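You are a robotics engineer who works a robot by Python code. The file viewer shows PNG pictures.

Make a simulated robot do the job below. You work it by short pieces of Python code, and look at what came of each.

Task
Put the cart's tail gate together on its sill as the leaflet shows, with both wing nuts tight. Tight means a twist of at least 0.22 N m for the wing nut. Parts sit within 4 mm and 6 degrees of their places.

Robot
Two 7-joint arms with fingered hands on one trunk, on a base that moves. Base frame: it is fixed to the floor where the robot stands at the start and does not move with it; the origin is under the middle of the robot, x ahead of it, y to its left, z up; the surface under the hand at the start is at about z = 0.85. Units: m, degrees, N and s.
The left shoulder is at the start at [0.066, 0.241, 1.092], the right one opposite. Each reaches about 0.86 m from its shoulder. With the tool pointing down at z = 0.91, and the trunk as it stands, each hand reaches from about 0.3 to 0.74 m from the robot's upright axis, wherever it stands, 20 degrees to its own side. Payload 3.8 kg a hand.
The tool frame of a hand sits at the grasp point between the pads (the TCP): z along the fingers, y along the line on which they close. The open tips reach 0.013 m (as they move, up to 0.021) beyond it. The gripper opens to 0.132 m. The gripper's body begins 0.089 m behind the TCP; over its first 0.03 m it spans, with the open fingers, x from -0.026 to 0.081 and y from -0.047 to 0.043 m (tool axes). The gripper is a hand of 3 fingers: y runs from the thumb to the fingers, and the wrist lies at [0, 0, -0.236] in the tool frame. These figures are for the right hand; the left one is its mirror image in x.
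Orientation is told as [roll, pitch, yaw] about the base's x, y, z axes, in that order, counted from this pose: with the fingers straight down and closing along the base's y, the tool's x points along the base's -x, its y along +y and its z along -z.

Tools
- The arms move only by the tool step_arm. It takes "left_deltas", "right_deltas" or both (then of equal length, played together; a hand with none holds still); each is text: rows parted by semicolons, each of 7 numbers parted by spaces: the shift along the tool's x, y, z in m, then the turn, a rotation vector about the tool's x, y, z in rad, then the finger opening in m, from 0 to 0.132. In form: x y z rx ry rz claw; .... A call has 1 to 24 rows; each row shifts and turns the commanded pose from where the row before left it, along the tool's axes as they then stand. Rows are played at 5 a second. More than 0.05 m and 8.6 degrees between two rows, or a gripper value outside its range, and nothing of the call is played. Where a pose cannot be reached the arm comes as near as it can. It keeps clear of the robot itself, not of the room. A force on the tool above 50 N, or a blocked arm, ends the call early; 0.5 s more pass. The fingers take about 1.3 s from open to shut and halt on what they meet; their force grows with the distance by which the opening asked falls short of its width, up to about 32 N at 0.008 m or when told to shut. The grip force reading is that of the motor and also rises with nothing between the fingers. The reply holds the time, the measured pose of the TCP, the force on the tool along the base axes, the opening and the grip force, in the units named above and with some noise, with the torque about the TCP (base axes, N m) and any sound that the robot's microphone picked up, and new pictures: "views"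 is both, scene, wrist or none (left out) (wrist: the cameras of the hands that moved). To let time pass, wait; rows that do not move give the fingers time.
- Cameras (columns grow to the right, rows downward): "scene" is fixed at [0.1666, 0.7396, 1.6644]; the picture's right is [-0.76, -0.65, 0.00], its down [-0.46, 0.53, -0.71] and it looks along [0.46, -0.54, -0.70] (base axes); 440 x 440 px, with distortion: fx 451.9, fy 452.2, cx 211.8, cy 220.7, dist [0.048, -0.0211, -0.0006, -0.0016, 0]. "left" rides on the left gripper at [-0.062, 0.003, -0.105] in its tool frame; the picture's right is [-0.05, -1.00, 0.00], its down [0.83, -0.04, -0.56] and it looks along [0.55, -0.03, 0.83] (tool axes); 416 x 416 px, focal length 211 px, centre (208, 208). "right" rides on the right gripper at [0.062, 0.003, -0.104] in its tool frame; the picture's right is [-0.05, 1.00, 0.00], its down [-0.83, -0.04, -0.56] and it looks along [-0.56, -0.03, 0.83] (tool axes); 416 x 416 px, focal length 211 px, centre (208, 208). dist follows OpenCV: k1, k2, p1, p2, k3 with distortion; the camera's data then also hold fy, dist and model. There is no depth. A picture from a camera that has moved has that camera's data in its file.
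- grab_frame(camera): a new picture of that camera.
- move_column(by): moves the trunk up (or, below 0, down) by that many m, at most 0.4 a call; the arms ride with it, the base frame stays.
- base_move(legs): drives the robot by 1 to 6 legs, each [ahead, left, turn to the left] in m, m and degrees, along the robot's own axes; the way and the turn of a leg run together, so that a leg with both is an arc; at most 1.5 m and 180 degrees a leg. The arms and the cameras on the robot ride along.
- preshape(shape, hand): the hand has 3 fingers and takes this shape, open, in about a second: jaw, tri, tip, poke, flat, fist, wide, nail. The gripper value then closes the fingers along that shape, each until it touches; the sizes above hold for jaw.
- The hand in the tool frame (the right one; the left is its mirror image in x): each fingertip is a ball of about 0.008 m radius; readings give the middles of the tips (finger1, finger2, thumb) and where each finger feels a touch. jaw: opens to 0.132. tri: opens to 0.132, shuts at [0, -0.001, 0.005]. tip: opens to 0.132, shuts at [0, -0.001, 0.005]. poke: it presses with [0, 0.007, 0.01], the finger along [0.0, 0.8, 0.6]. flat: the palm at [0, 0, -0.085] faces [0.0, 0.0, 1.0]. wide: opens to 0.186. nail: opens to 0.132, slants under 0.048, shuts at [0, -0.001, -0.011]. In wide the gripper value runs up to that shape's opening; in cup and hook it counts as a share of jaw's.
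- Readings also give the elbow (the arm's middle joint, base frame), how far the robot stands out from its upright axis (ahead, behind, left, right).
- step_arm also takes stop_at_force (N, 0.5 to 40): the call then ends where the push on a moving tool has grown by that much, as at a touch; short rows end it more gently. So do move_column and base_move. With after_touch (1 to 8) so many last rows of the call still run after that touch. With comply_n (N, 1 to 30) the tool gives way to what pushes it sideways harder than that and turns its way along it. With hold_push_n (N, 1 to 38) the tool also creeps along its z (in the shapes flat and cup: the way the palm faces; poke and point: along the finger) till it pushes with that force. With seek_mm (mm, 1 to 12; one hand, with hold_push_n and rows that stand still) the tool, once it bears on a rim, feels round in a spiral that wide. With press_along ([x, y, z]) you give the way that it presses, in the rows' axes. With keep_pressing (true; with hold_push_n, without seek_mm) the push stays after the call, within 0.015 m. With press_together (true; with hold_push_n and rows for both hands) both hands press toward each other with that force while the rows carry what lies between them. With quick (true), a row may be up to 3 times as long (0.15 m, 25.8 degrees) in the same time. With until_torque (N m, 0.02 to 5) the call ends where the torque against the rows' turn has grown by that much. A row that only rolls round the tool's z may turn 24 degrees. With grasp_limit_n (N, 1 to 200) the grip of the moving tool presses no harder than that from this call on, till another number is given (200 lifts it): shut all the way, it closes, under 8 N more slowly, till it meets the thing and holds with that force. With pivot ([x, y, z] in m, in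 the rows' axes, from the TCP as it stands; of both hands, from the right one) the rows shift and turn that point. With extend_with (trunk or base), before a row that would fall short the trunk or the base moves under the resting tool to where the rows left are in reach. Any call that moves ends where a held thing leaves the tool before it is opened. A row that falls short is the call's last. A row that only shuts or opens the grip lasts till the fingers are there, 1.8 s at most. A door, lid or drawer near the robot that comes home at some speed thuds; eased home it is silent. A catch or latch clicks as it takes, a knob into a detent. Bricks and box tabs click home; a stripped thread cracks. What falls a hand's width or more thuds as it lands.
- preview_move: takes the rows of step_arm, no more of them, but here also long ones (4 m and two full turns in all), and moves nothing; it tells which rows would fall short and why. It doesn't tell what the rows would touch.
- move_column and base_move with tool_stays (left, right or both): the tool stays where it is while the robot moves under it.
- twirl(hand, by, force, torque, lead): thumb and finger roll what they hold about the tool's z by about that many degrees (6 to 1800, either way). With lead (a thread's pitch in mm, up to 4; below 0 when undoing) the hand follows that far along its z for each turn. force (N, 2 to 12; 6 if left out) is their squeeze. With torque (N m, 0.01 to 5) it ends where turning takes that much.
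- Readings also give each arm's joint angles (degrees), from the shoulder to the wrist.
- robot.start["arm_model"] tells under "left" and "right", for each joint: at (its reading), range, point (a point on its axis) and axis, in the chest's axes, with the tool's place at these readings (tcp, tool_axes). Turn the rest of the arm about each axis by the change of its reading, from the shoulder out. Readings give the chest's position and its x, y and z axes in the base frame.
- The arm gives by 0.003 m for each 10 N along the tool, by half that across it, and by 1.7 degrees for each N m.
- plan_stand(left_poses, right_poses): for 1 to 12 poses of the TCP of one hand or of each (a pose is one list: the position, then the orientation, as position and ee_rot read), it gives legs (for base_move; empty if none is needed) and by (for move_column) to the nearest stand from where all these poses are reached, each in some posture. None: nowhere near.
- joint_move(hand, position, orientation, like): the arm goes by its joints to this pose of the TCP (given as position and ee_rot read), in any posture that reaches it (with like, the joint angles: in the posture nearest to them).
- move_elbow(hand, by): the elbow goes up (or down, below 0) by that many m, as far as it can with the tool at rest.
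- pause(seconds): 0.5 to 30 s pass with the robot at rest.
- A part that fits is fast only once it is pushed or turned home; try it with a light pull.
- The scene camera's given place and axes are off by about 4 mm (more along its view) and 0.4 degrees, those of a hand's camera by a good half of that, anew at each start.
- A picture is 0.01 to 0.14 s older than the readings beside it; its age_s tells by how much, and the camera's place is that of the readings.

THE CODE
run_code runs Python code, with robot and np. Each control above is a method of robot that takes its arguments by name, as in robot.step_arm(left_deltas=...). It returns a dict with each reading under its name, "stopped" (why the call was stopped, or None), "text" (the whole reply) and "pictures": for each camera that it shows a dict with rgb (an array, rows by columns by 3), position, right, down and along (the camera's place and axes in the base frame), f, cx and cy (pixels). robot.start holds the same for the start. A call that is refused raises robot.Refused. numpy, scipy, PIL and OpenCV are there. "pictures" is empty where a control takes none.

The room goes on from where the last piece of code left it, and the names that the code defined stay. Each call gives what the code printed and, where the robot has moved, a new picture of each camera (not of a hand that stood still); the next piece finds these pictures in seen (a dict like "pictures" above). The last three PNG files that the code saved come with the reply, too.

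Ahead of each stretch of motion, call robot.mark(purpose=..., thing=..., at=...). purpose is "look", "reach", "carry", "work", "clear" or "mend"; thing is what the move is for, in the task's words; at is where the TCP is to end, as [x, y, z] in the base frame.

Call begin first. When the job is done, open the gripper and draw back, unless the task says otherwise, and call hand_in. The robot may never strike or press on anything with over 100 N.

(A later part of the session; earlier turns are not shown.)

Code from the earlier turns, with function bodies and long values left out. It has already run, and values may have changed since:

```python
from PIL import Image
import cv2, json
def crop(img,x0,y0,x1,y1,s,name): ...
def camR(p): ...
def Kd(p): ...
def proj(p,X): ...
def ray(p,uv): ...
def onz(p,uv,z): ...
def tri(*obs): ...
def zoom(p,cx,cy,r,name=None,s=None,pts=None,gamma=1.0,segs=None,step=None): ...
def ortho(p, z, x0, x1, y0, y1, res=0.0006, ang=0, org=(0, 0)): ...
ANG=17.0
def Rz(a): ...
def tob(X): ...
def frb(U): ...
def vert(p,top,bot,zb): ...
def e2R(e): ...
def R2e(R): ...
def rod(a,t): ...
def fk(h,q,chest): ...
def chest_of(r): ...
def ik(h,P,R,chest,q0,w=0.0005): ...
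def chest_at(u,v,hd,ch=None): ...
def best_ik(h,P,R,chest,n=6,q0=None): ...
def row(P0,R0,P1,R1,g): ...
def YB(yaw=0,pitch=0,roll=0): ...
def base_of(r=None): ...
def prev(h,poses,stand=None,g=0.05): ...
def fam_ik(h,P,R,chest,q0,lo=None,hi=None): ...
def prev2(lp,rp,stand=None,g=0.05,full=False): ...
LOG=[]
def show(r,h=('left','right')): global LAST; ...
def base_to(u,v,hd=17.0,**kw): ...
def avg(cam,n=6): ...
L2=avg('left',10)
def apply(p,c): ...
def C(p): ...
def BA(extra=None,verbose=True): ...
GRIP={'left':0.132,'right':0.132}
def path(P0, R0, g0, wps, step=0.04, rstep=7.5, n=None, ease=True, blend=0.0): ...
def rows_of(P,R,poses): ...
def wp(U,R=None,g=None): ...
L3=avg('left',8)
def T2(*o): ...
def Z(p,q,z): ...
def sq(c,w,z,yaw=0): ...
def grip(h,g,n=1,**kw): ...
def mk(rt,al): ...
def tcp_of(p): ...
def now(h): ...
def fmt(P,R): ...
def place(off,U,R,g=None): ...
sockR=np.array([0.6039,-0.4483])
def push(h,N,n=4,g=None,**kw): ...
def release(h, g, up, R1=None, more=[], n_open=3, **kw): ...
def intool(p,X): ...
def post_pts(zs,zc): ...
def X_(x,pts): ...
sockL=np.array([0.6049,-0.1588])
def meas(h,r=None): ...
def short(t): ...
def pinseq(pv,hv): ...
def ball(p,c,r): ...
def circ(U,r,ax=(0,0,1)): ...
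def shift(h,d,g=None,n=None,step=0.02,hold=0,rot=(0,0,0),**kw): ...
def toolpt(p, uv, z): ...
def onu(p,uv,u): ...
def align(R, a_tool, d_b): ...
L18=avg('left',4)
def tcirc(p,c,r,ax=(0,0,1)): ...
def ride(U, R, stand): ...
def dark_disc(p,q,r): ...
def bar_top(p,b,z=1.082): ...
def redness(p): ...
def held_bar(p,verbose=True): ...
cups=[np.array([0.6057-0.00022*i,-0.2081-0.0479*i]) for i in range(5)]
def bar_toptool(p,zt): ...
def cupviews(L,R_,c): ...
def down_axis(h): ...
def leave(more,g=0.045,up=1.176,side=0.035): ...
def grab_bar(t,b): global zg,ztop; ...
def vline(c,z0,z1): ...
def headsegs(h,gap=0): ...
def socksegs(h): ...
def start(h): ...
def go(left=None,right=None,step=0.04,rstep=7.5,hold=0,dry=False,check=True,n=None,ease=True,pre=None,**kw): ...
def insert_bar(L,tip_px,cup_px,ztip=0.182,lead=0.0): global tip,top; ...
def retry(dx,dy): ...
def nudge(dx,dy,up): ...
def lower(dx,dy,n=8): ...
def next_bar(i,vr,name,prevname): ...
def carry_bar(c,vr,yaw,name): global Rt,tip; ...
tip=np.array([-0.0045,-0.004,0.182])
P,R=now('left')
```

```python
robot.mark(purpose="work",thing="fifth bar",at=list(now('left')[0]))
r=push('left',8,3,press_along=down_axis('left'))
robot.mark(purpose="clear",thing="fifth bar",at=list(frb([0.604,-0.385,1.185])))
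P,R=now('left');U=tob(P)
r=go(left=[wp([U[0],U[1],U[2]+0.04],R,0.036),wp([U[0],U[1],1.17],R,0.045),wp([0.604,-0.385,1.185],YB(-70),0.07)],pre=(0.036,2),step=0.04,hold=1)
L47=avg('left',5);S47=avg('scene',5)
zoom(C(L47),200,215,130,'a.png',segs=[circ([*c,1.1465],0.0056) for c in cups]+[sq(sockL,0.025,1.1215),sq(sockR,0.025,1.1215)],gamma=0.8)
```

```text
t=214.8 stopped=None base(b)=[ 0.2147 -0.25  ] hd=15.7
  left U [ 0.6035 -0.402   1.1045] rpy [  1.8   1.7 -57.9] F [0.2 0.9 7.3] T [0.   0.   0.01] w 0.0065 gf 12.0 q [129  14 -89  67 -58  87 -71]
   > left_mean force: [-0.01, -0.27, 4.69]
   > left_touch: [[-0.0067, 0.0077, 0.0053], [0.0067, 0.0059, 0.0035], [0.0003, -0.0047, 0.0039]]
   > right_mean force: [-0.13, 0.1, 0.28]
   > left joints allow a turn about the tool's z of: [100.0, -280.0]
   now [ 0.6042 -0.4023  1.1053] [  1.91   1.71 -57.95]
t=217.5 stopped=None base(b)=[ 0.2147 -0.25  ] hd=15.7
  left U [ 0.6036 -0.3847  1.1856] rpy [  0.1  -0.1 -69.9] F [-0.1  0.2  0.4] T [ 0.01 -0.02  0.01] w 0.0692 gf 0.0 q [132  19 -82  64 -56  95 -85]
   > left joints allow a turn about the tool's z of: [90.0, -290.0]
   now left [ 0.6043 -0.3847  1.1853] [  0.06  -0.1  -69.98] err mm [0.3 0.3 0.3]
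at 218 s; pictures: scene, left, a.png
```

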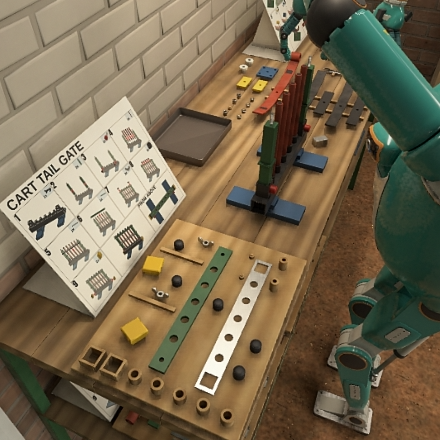

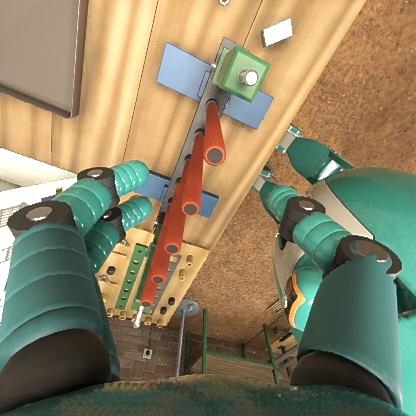

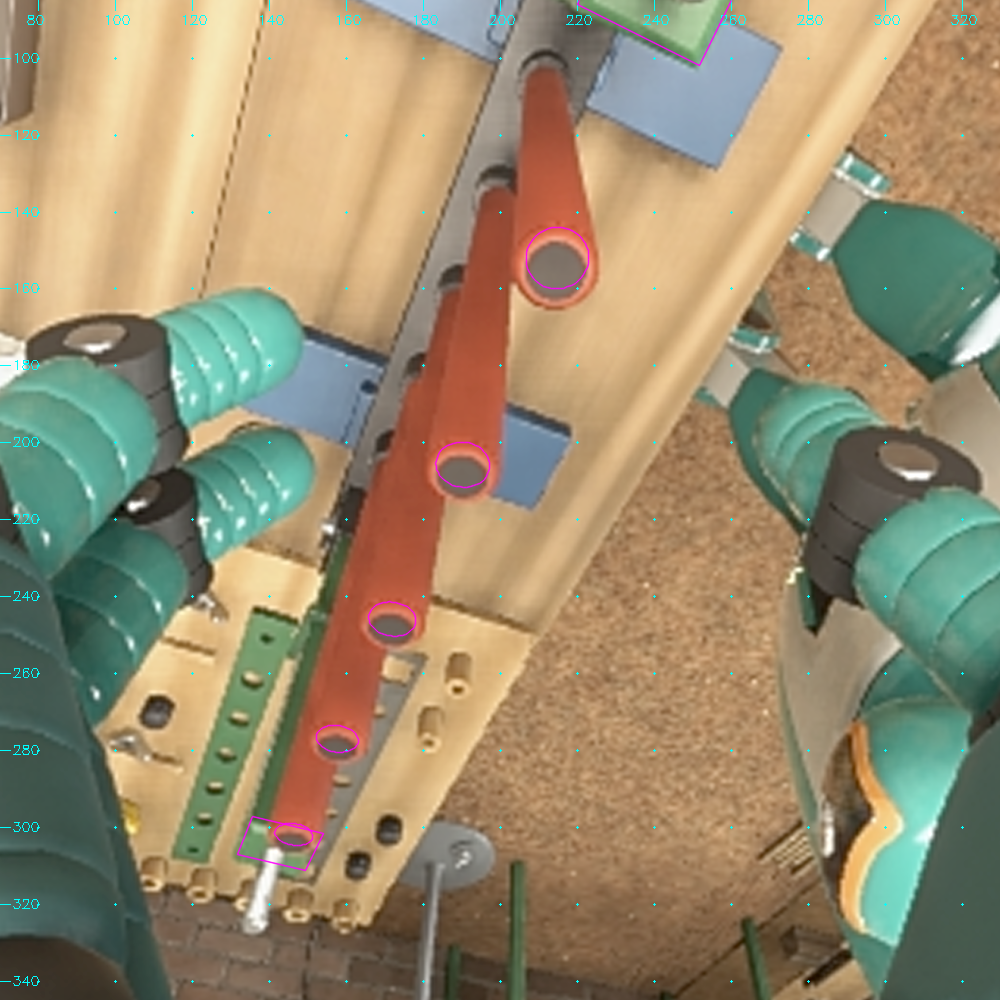

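```python
Image.fromarray(ortho(C(L3),0.864,0.45,0.80,-0.03,0.35,0.00035,ANG)).save('a.png')
Image.fromarray(ortho(C(L2),0.864,0.45,0.69,0.03,0.30,0.00025,ANG)).save('b.png')
zoom(C(L18),70,165,45,'c.png',gamma=0.7)
```

```text
at 218 s; pictures: a.png, b.png, c.png
```

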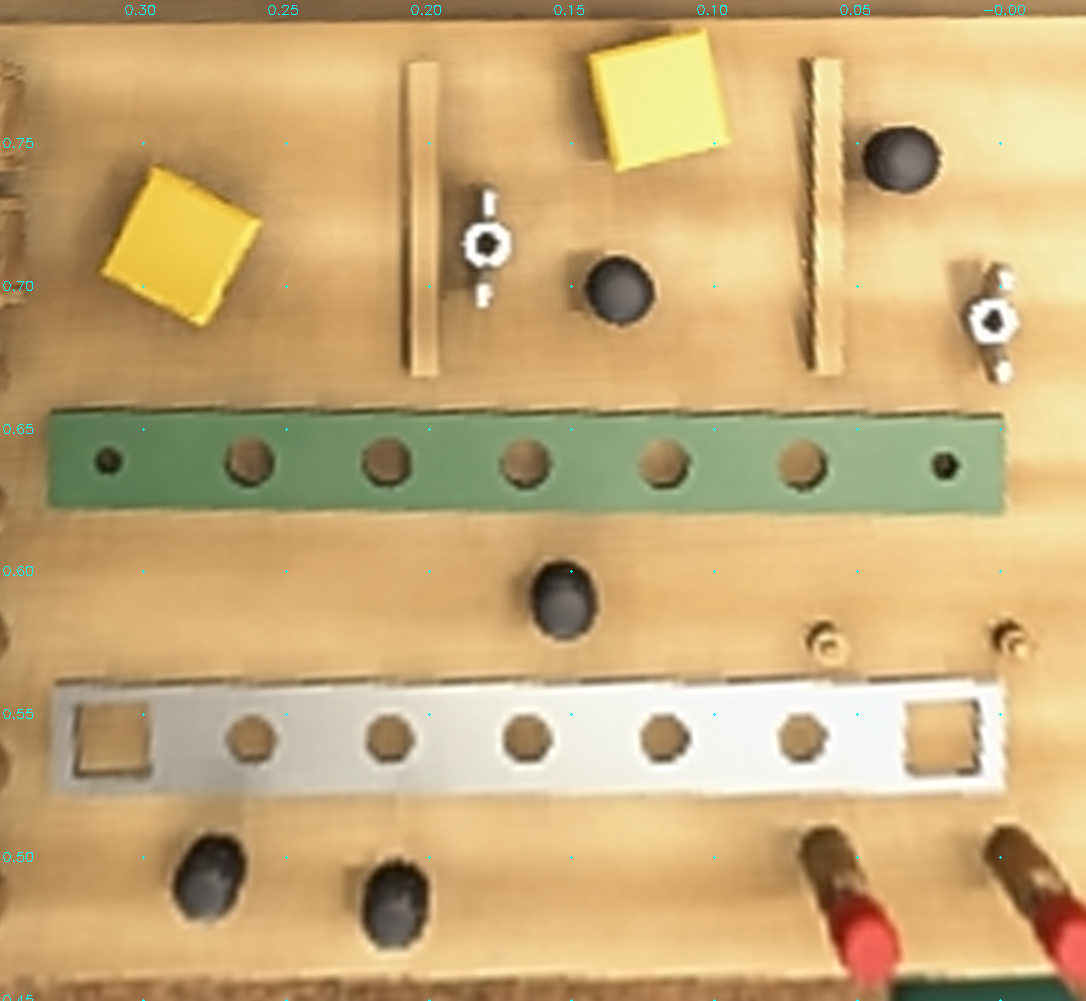

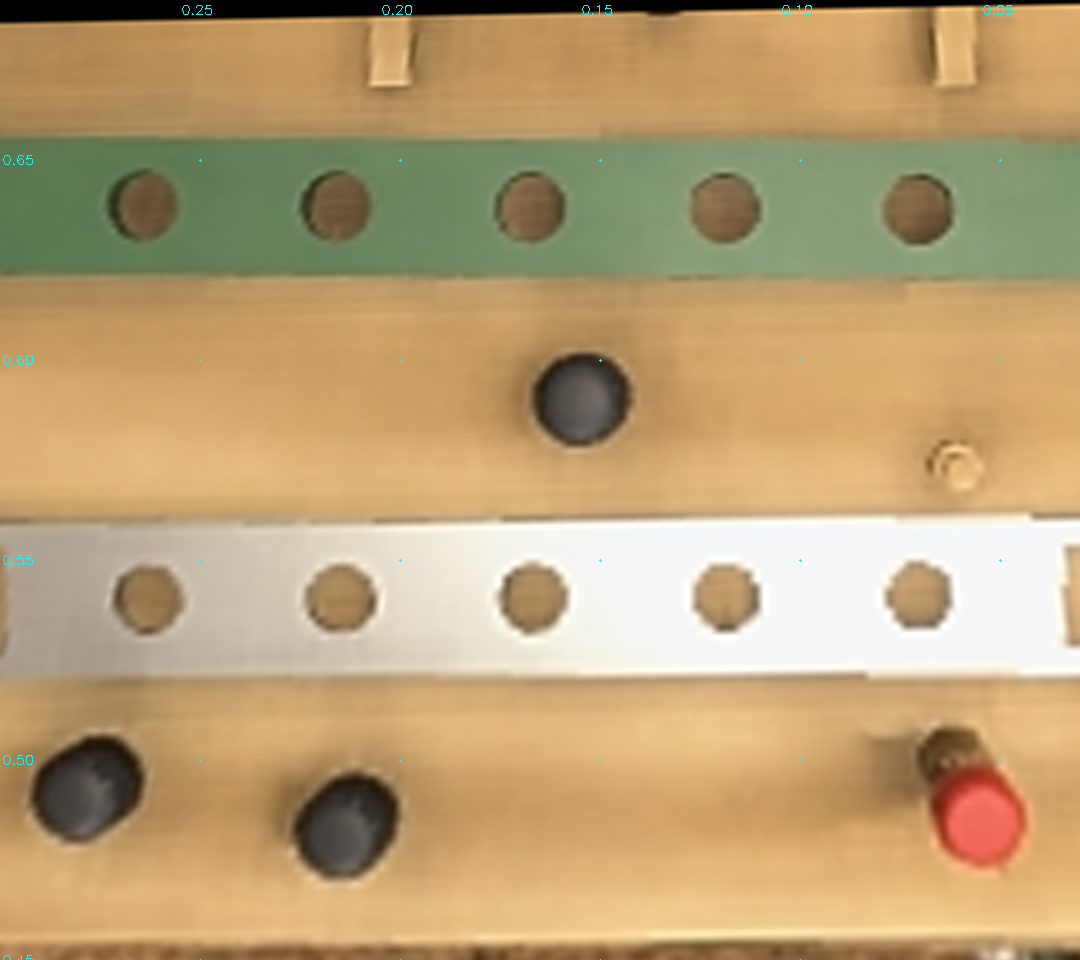

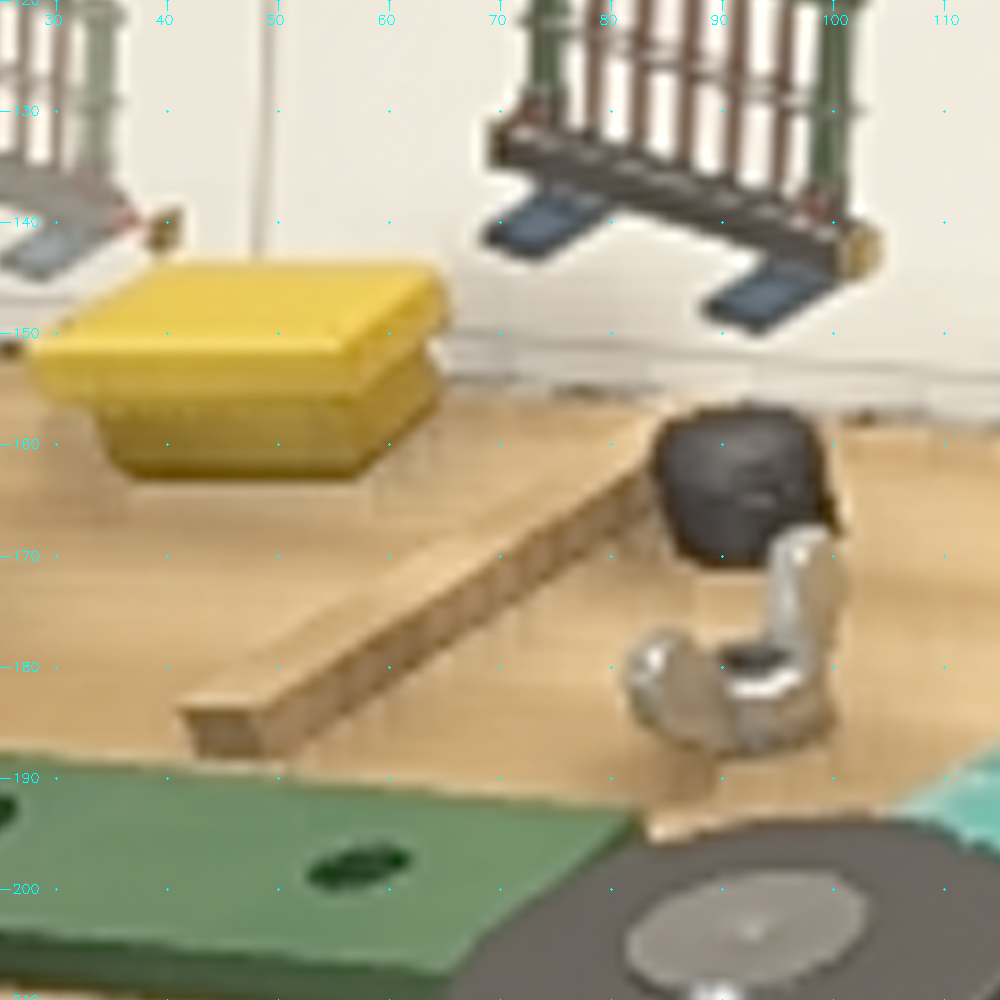

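```python
wr=np.array([0.5402,0.1735])
print(short(prev2([(frb(U),YB(y)) for U,y in [([0.58,-0.1,1.18],0),([*wr,0.93],90),([*wr,0.86],90),([*wr,0.95],90),([0.58,0.1,1.17],90),([0.605,-0.297,1.17],90),([0.605,-0.297,1.05],90),([0.605,-0.297,1.17],90),([0.62,0.1,1.17],0),([0.638,0.174,0.93],-90),([0.638,0.174,0.86],-90),([0.62,0.1,1.17],-90),([0.605,-0.297,1.17],-90),([0.605,-0.297,1.11],-90)]],None)))
robot.mark(purpose="reach",thing="mid rail",at=list(frb([*wr,0.865])))
r=robot.preshape(shape='nail',hand='left');show(r,'left');print(r['left_fingertips']);GRIP['left']=r['left_gripper_width']
r=go(left=[wp([0.59,-0.1,1.18],YB(0),0.07),wp([0.555,0.12,1.04],YB(60),0.047),wp([*wr,0.915],YB(90.3),0.047)],step=0.045,rstep=8.0,hold=1)
print(r['left_fingertips'])
L48=avg('left',4);P,R=tcp_of(L48)
zoom(C(L48),208,180,130,'a.png',segs=[ball(C(L48),P+R@np.array(t),0.008) for t in r['left_fingertips']]+[circ([0.5402,0.1665+0.048*i,0.8645],0.0085) for i in range(-2,3)])
```

```text
OK
t=218.4 stopped=None base(b)=[ 0.2147 -0.25  ] hd=15.7
  left U [ 0.6037 -0.3847  1.1856] rpy [  0.1   0.  -69.8] F [-0.1 -0.1  0.1] T [ 0.02  0.   -0.02] w 0.1316 gf 0.1 q [132  19 -82  64 -56  95 -85]
[[-0.0119, 0.0744, 0.0047], [0.012, 0.0733, 0.0047], [-0.0006, -0.0751, 0.0048]]
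t=223.2 stopped=None base(b)=[ 0.2147 -0.25  ] hd=15.7
  left U [0.5379 0.1753 0.9166] rpy [ 0.1 -0.2 90.3] F [0.5 1.  0.2] T [ 0.01 -0.01  0.01] w 0.0483 gf 0.1 q [ 106  106 -119  122  -86   64   33]
   > left joints allow a turn about the tool's z of: [200.0, -140.0]
   now left [0.5388 0.1755 0.9169] [ 0.05 -0.22 90.35] err mm [-1.4  2.   1.9]
[[-0.0121, 0.0314, -0.0109], [0.0121, 0.031, -0.0112], [0.0005, -0.0318, -0.0118]]
at 223 s; pictures: scene, left, a.png
```

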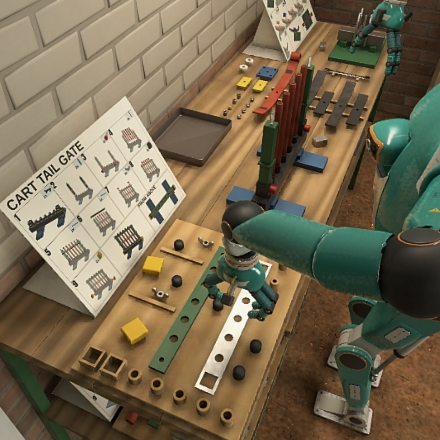

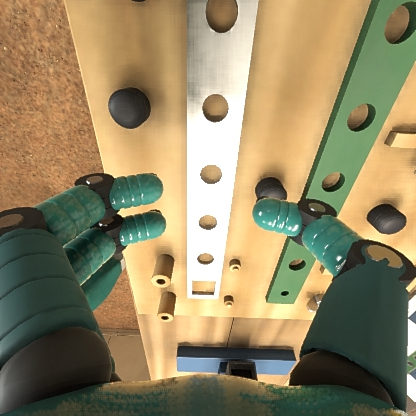

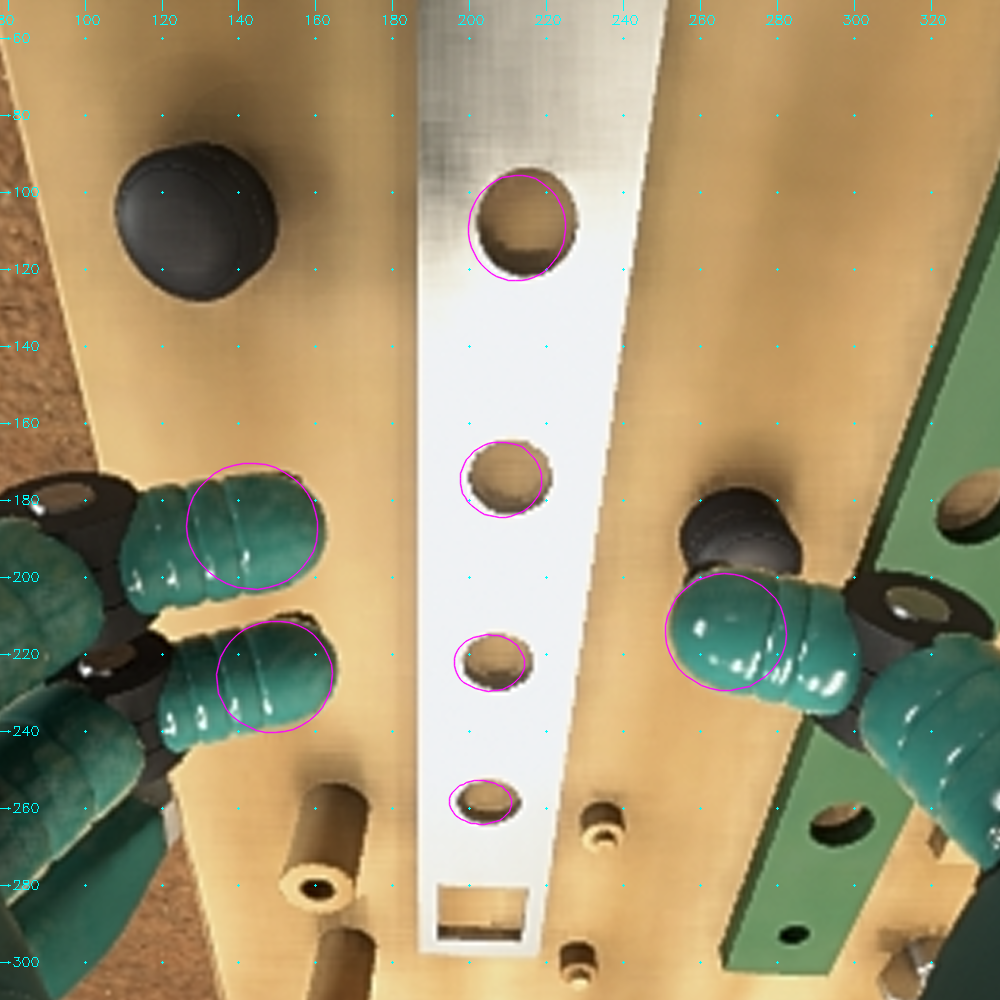

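```python
hp=[(215.1,107.8),(210.6,173.9),(207.4,221.9),(205,258.3)]
Hh=np.array([Z(L48,q,0.8645) for q in hp]);print(Hh,np.diff(Hh,axis=0))
print('hole3',intool(L48,Hh[1]))
for n,q in [('c3',(270.5,190)),('c1',(128.5,107.5))]:
    X=Z(L48,q,0.870);print(n,X,intool(L48,X))
c3=Z(L48,(270.5,190),0.870);c1=Z(L48,(128.5,107.5),0.870)
zoom(C(L48),200,160,100,'a.png',segs=[circ([c[0],c[1],z],0.011) for c in(c1,c3) for z in(0.861,0.876)])
print('thumb knuckle',toolpt(L48,(316,207),-0.02),'finger knuckle',toolpt(L48,(94,179),-0.02))
```

```text
[[0.542  0.2157 0.8645]
 [0.5421 0.1675 0.8645]
 [0.5423 0.1192 0.8645]
 [0.5425 0.0711 0.8645]] [[ 0.0001 -0.0483  0.    ]
 [ 0.0002 -0.0482  0.    ]
 [ 0.0002 -0.0481  0.    ]]
hole3 [ 0.0083 -0.0033  0.0523]
c3 [0.5911 0.1587 0.87  ] [ 0.0173 -0.0522  0.0467]
c1 [0.4857 0.2134 0.87  ] [-0.038   0.0528  0.0471]
thumb knuckle [-0.0106 -0.0512 -0.02  ] finger knuckle [-0.0198  0.0496 -0.02  ]
at 223 s; pictures: a.png
```

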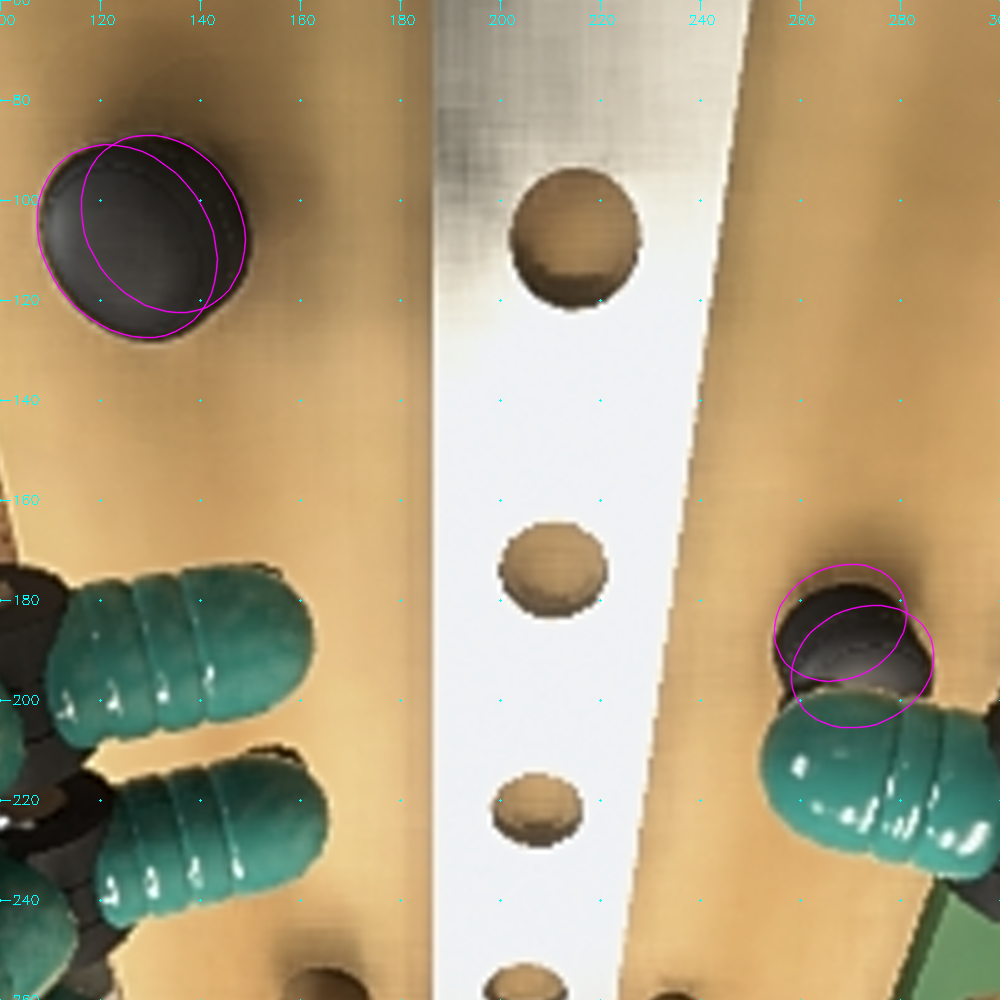

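```python
r=shift('left',[-0.0015,-0.0022,0.040],0.047,step=0.02)
r=shift('left',[0,0,0.024],0.047,step=0.004,stop_at_force=3);print(r['left_fingertips'],r.get('left_touch'))
L49=avg('left',3);zoom(C(L49),208,190,130,'a.png')
```

```text
t=224.2 stopped=None base(b)=[ 0.2147 -0.25  ] hd=15.7
  left U [0.542  0.1758 0.8769] rpy [-0.  -0.2 90.2] F [-0.4  0.4  0.2] T [-0.    0.03 -0.02] w 0.0483 gf 0.2 q [ 101  102 -121  120  -89   56   34]
   > left joints allow a turn about the tool's z of: [200.0, -130.0]
   now [0.5415 0.175  0.8776] [ 0.13 -0.23 90.17]
t=226.0 stopped=stopped in row 6 (left hand): the force on the tool changed by as much as was asked; the commanded pose now lies on the row's line, as far along as the tool got base(b)=[ 0.2147 -0.25  ] hd=15.7
  left U [0.5405 0.1765 0.8593] rpy [ 0.1 -0.3 90.2] F [-0.7  0.7  2.1] T [-0.03  0.04 -0.02] w 0.0482 gf 0.1 q [  98  100 -121  119  -90   53   35]
   > left_touch: [[-0.0096, 0.0277, -0.0025], [0.0126, 0.0284, -0.002], -]
   > left joints allow a turn about the tool's z of: [200.0, -130.0]
   > stopped in row 6 (left hand): the force on the tool changed by as much as was asked; the commanded pose now lies on the row's line, as far along as the tool got
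   now [0.5394 0.1751 0.8602] [ 0.09 -0.2  90.12]
[[-0.0112, 0.0315, -0.0117], [0.0121, 0.031, -0.0112], [0.0009, -0.0334, -0.0117]] [[-0.0096, 0.0277, -0.0025], [0.0126, 0.0284, -0.002], None]
at 226 s; pictures: scene, left, a.png
```

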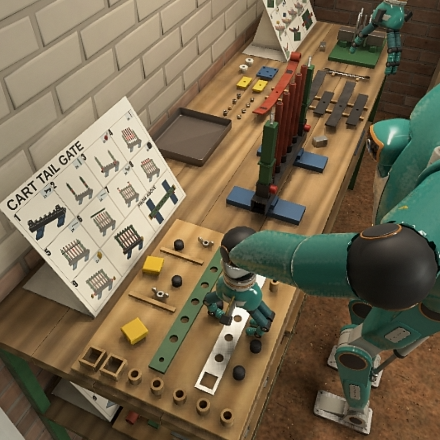

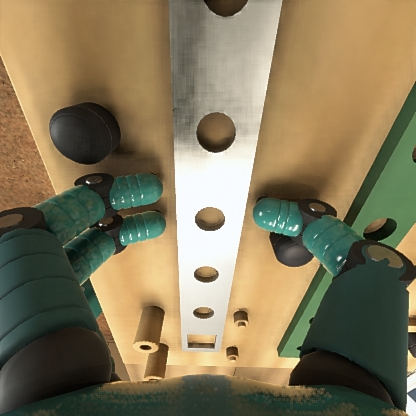

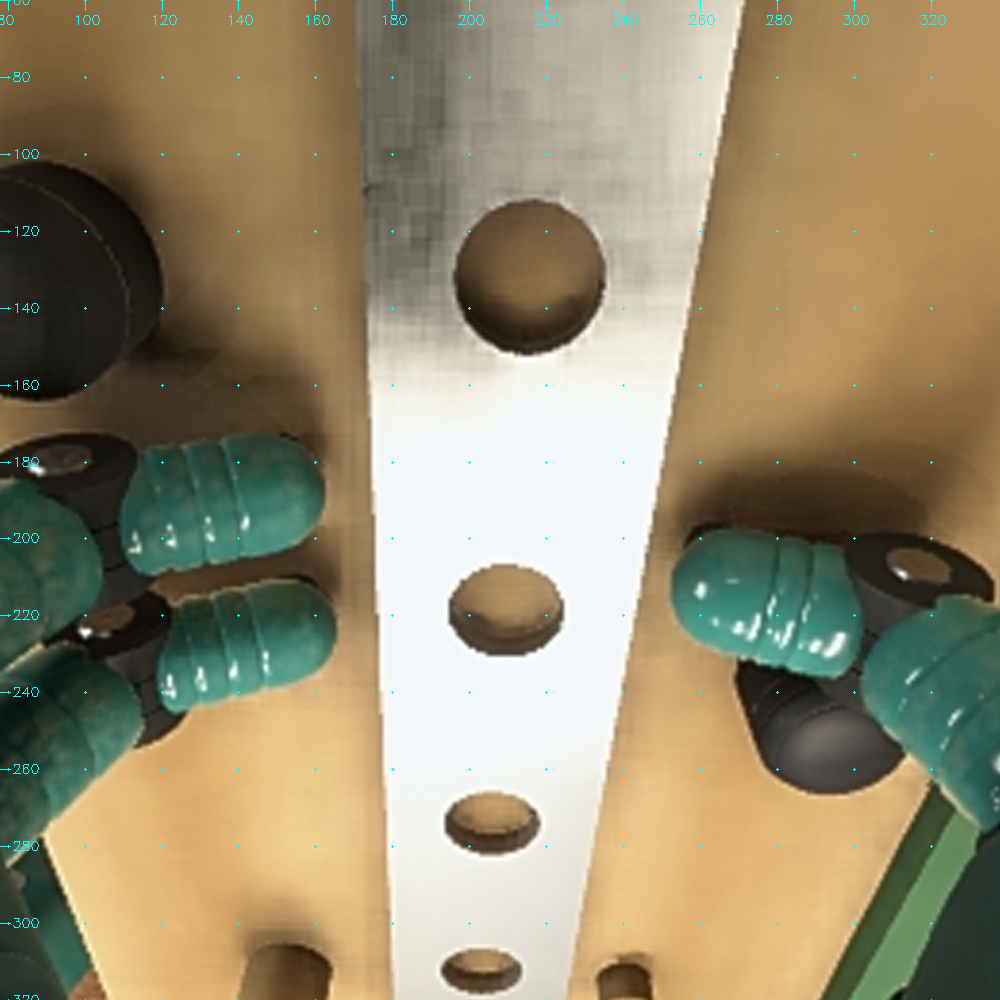

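```python
r=robot.step_arm(left_deltas='0 0 0 0 0 0 0; 0 0 0 0 0 0 0',hold_push_n=3,grasp_limit_n=15);GRIP['left']=0;show(r,'left');print(r['left_fingertips'])
L50=avg('left',3)
robot.mark(purpose="carry",thing="mid rail",at=list(frb([0.605,-0.295,1.07])))
r=shift('left',[0,0,-0.032],step=0.008,hold=2);print(r['left_fingertips'])
L51=avg('left',3);S51=avg('scene',3);zoom(C(L51),208,208,208,'a.png')
zoom(C(S51),235,320,85,'b.png')
```

```text
t=227.7 stopped=None base(b)=[ 0.2147 -0.25  ] hd=15.7
  left U [0.5408 0.1765 0.8589] rpy [-0.2 -0.2 90.3] F [0.5 0.9 3.7] T [ 0.02 -0.05 -0.01] w 0.0325 gf 5.4 q [  98  100 -121  119  -90   53   35]
   > left_mean force: [-0.91, 0.15, 3.22]
   > left_touch: [[-0.0123, 0.0185, -0.0078], [0.0118, 0.0183, -0.0081], [0.0004, -0.0196, -0.008]]
   > right_mean force: [-0.55, -0.14, -0.18]
   > left joints allow a turn about the tool's z of: [200.0, -130.0]
[[-0.0117, 0.0241, -0.0106], [0.0122, 0.0233, -0.0111], [-0.0002, -0.0257, -0.0136]]
t=228.8 stopped=stopped in row 4 (left hand): the held thing left the tool; the commanded pose is now the measured one base(b)=[ 0.2147 -0.25  ] hd=15.7
  left U [0.5409 0.177  0.8732] rpy [-0.1 -0.1 90.3] F [ 0.1  0.5 -0.5] T [0. 0. 0.] w 0.0196 gf 0.1 q [ 100  102 -120  120  -89   56   34]
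   > left joints allow a turn about the tool's z of: [200.0, -130.0]
   > stopped in row 4 (left hand): the held thing left the tool; the commanded pose is now the measured one
   now [0.5401 0.1766 0.8724] [-0.03 -0.19 90.07]
[[-0.0118, 0.0157, -0.0106], [0.0124, 0.0167, -0.0111], [-0.0005, -0.019, -0.0121]]
at 229 s; pictures: scene, left, a.png, b.png
```

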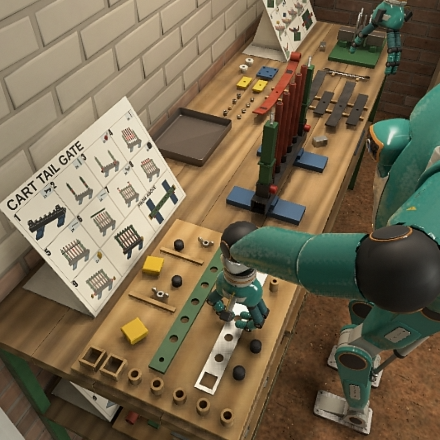

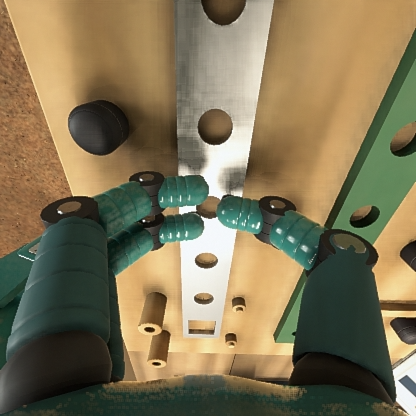

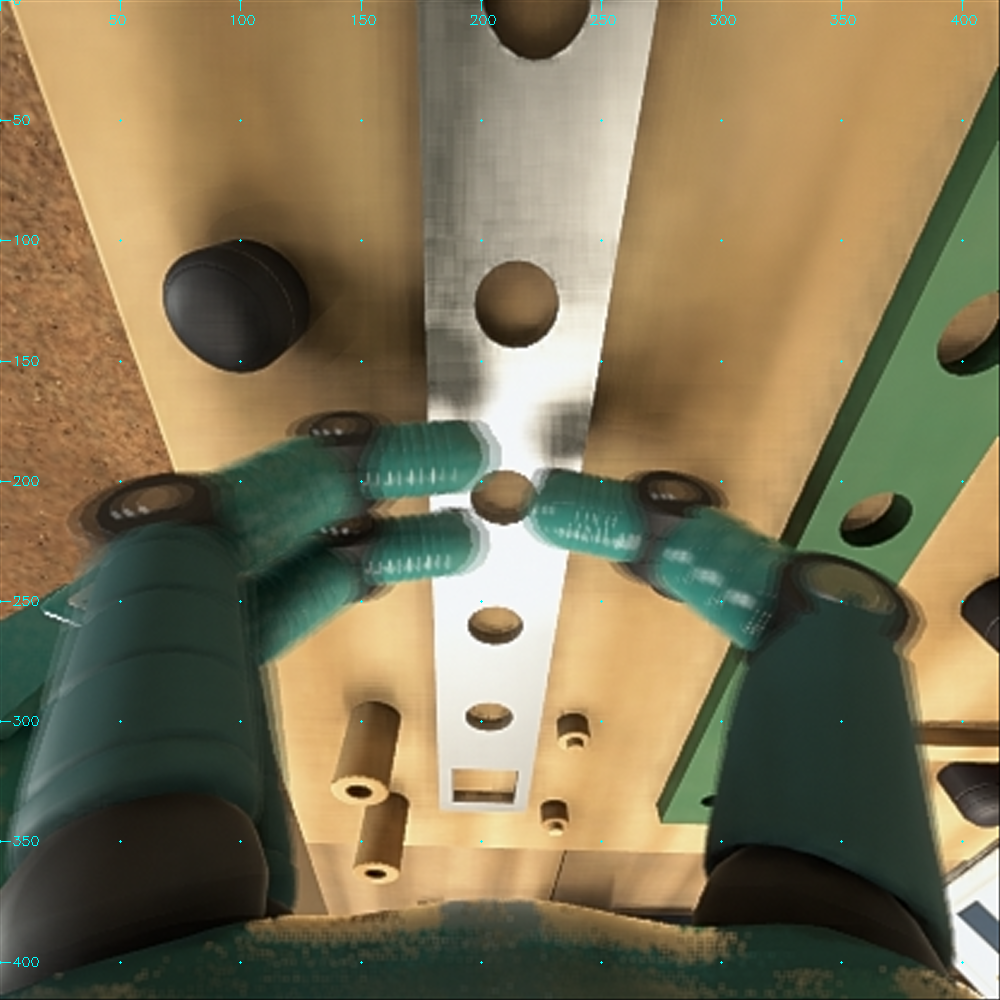

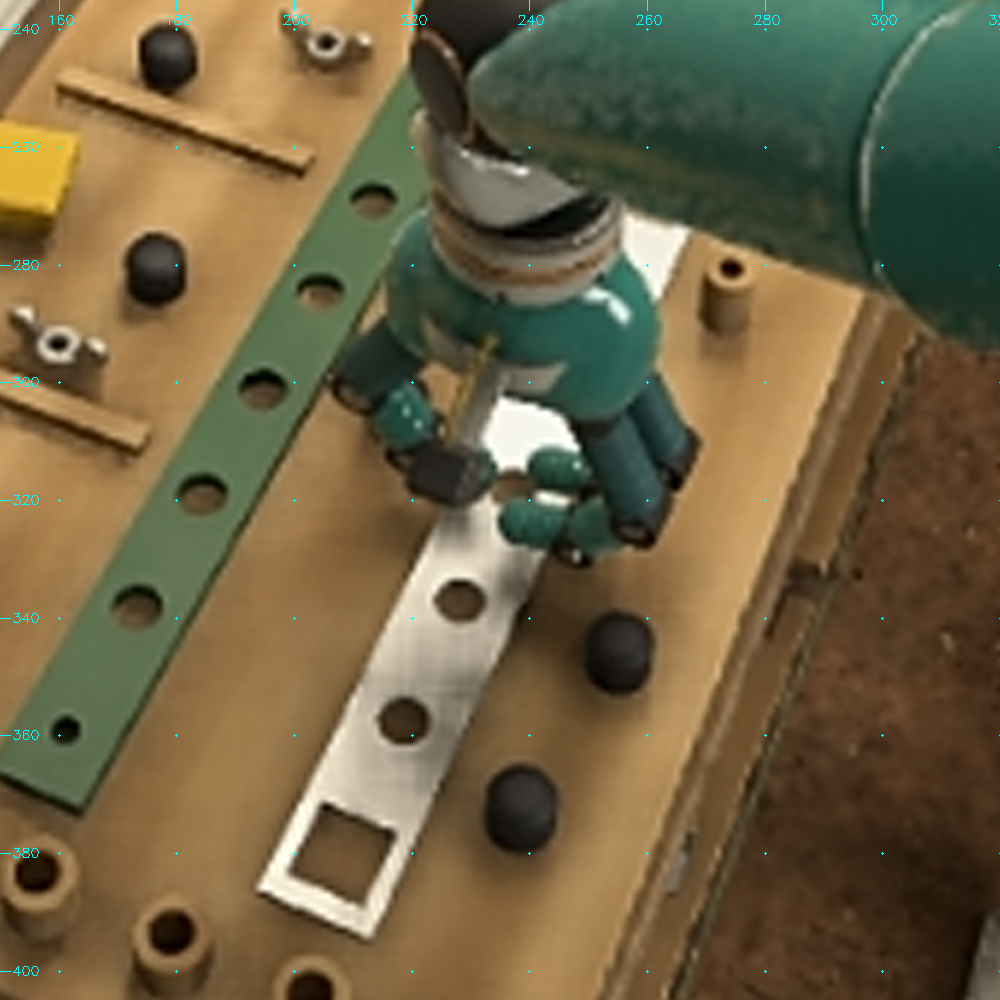

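```python
robot.mark(purpose="mend",thing="mid rail",at=list(frb([*wr,0.872])))
r=shift('left',[0,0,-0.034],0.03,step=0.02)
r=robot.preshape(shape='jaw',hand='left');show(r,'left');GRIP['left']=r['left_gripper_width']
L52=avg('left',3);P,R=tcp_of(L52)
zoom(C(L52),208,180,130,'a.png',segs=[circ([0.5421,0.1675+0.048*i,0.8645],0.0085) for i in range(-2,3)]+[circ([0.591,0.155,0.861],0.011)])
print(intool(L52,[0.5421,0.1675,0.8645]))
```

```text
t=230.2 stopped=None base(b)=[ 0.2147 -0.25  ] hd=15.7
  left U [0.5409 0.1781 0.9076] rpy [-0.1 -0.2 90.3] F [-0.8  0.6  0.3] T [ 0.02 -0.01 -0.02] w 0.0271 gf 0.1 q [ 102  106 -117  121  -86   62   32]
   > left joints allow a turn about the tool's z of: [200.0, -140.0]
   now [0.5398 0.1767 0.9071] [-0.03 -0.25 90.17]
t=231.1 stopped=None base(b)=[ 0.2147 -0.25  ] hd=15.7
  left U [0.5411 0.1782 0.9073] rpy [-0.1 -0.2 90.3] F [0.  0.4 0.2] T [ 0.01 -0.01 -0.01] w 0.1277 gf 0.2 q [ 102  106 -117  121  -86   62   32]
[ 0.0093 -0.0021  0.0424]
at 231 s; pictures: scene, left, a.png
```

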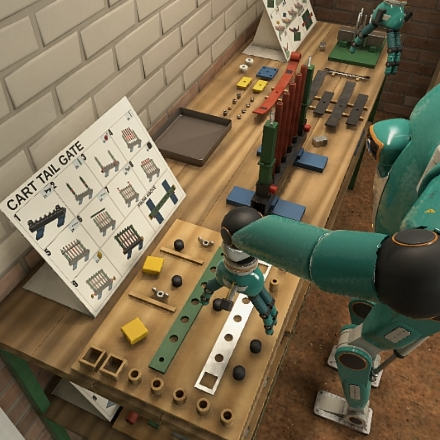

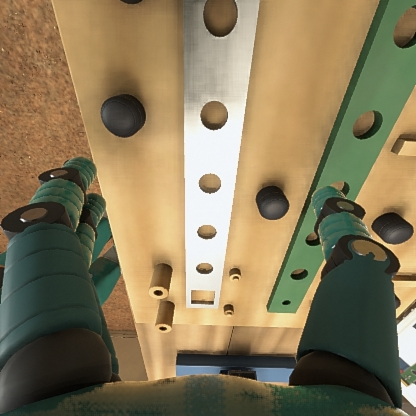

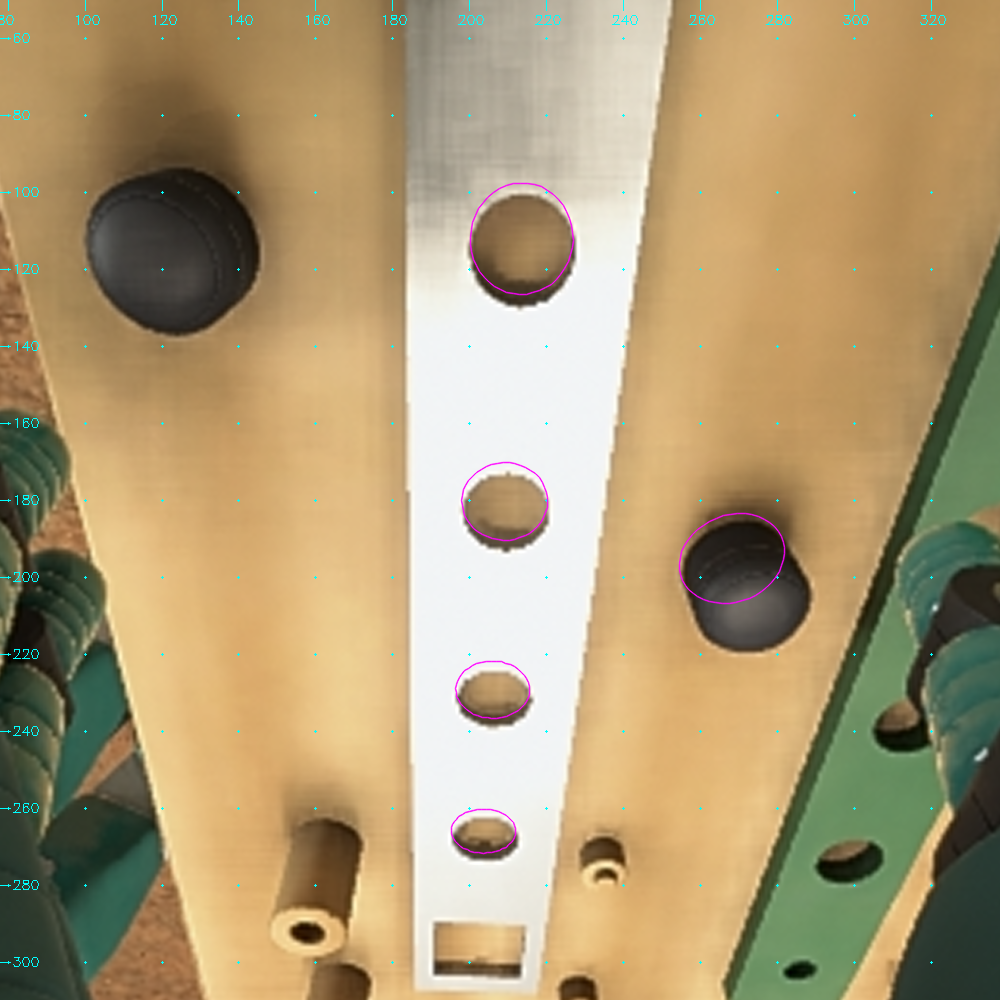

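```python
pL=avg('left',6);pS=avg('scene',6);pR=avg('right',4)
Image.fromarray(cv2.resize(pL['rgb'],None,fx=2.2,fy=2.2,interpolation=cv2.INTER_CUBIC)).save('a.png')
Image.fromarray(cv2.resize(pS['rgb'],None,fx=2.2,fy=2.2,interpolation=cv2.INTER_CUBIC)).save('b.png')
Image.fromarray(cv2.resize(pR['rgb'],None,fx=2.2,fy=2.2,interpolation=cv2.INTER_CUBIC)).save('c.png')
print(fmt(*now('left')))
```

```text
[0.5399 0.1766 0.907 ] [-0.   -0.23 90.19]
at 231 s; pictures: a.png, b.png, c.png
```

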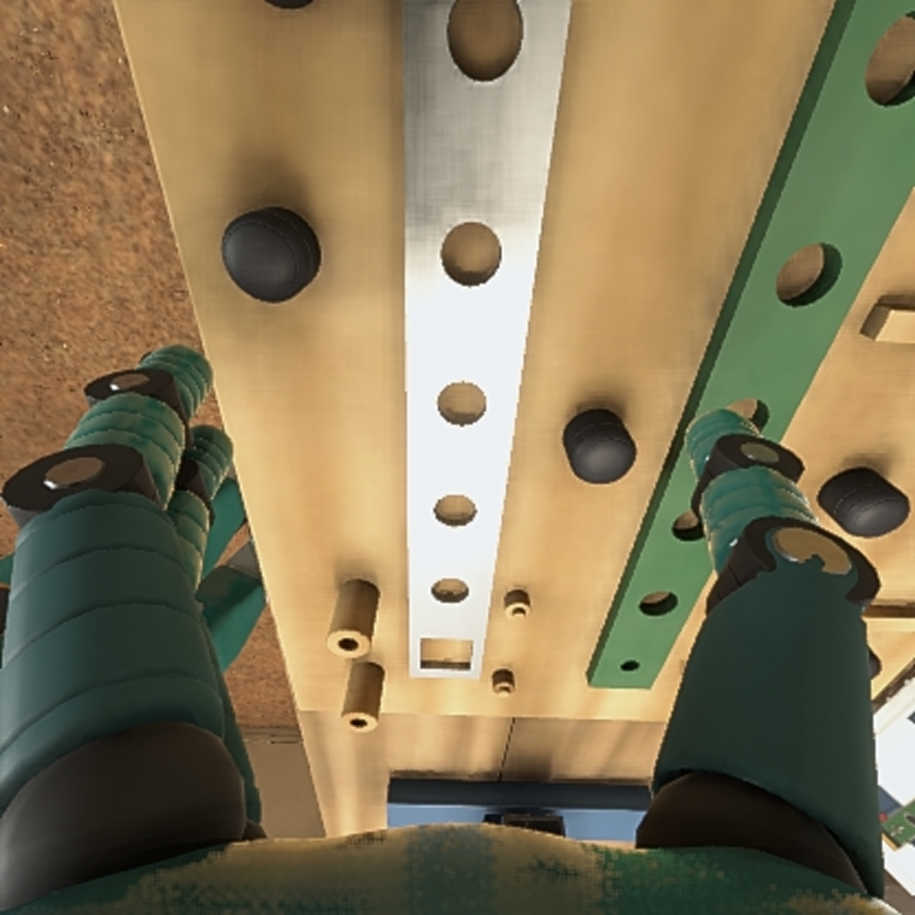

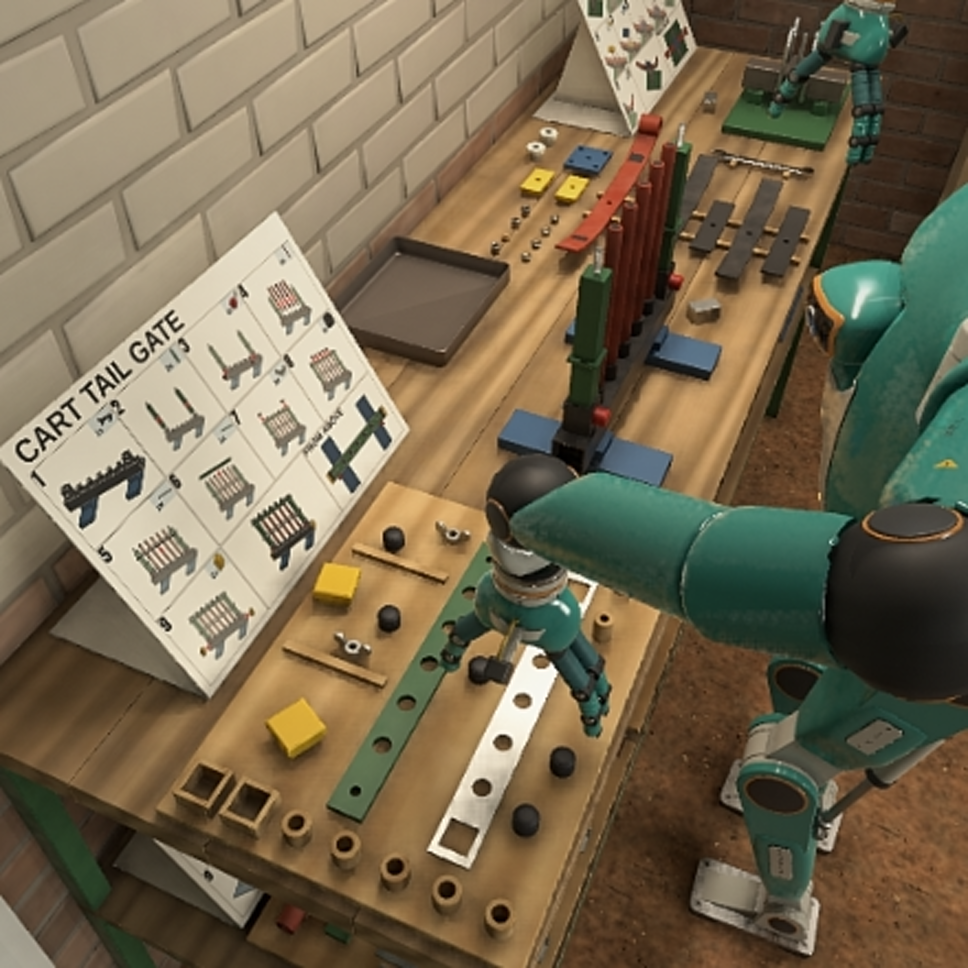

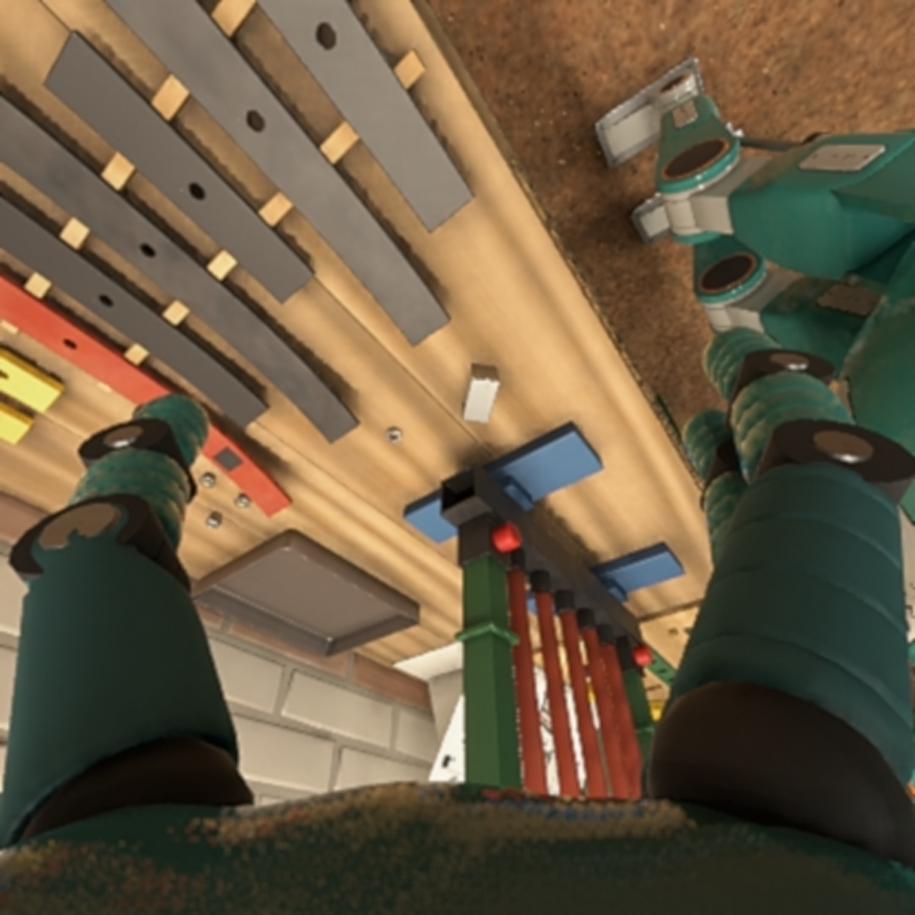

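```python
zoom(pL,204,295,25,'a.png',s=18)
zoom(pL,214,115,30,'b.png',s=15)
zoom(pL,367,125,30,'c.png',s=15)
for l in LOG[-8:]:
    print(l['time_s'],l['stopped'],tob(l['left_position']),l['left_gripper_width'],l['left_grip_force'],l['left_ft_force'],l.get('left_fingertips'))
```

```text
218.4 None [ 0.6037 -0.3847  1.1856] 0.1316 0.1 [-0.1, -0.1, 0.1] [[-0.0119, 0.0744, 0.0047], [0.012, 0.0733, 0.0047], [-0.0006, -0.0751, 0.0048]]
223.2 None [0.5379 0.1753 0.9166] 0.0483 0.1 [0.2, 1.1, 0.2] [[-0.0121, 0.0314, -0.0109], [0.0121, 0.031, -0.0112], [0.0005, -0.0318, -0.0118]]
224.2 None [0.542  0.1758 0.8769] 0.0483 0.2 [-0.5, 0.3, 0.2] [[-0.0121, 0.0314, -0.0109], [0.0121, 0.031, -0.0112], [0.0005, -0.0318, -0.0118]]
226.0 stopped in row 6 (left hand): the force on the tool changed by as much as was asked; the commanded pose now lies on the row's line, as far along as the tool got [0.5405 0.1765 0.8593] 0.0482 0.1 [-0.9, 0.5, 2.1] [[-0.0112, 0.0315, -0.0117], [0.0121, 0.031, -0.0112], [0.0009, -0.0334, -0.0117]]
227.7 None [0.5408 0.1765 0.8589] 0.0325 5.4 [0.2, 1.0, 3.7] [[-0.0117, 0.0241, -0.0106], [0.0122, 0.0233, -0.0111], [-0.0002, -0.0257, -0.0136]]
228.8 stopped in row 4 (left hand): the held thing left the tool; the commanded pose is now the measured one [0.5409 0.177  0.8732] 0.0196 0.1 [-0.1, 0.5, -0.5] [[-0.0118, 0.0157, -0.0106], [0.0124, 0.0167, -0.0111], [-0.0005, -0.019, -0.0121]]
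230.2 None [0.5409 0.1781 0.9076] 0.0271 0.1 [-0.9, 0.3, 0.3] [[-0.0123, 0.0237, -0.0101], [0.0121, 0.0235, -0.0111], [0.0001, -0.0245, -0.0117]]
231.1 None [0.5411 0.1782 0.9073] 0.1277 0.2 [-0.1, 0.4, 0.2] [[-0.0116, 0.0732, 0.0062], [0.0116, 0.0717, 0.005], [0.0, -0.074, 0.0049]]
at 231 s; pictures: a.png, b.png, c.png
```

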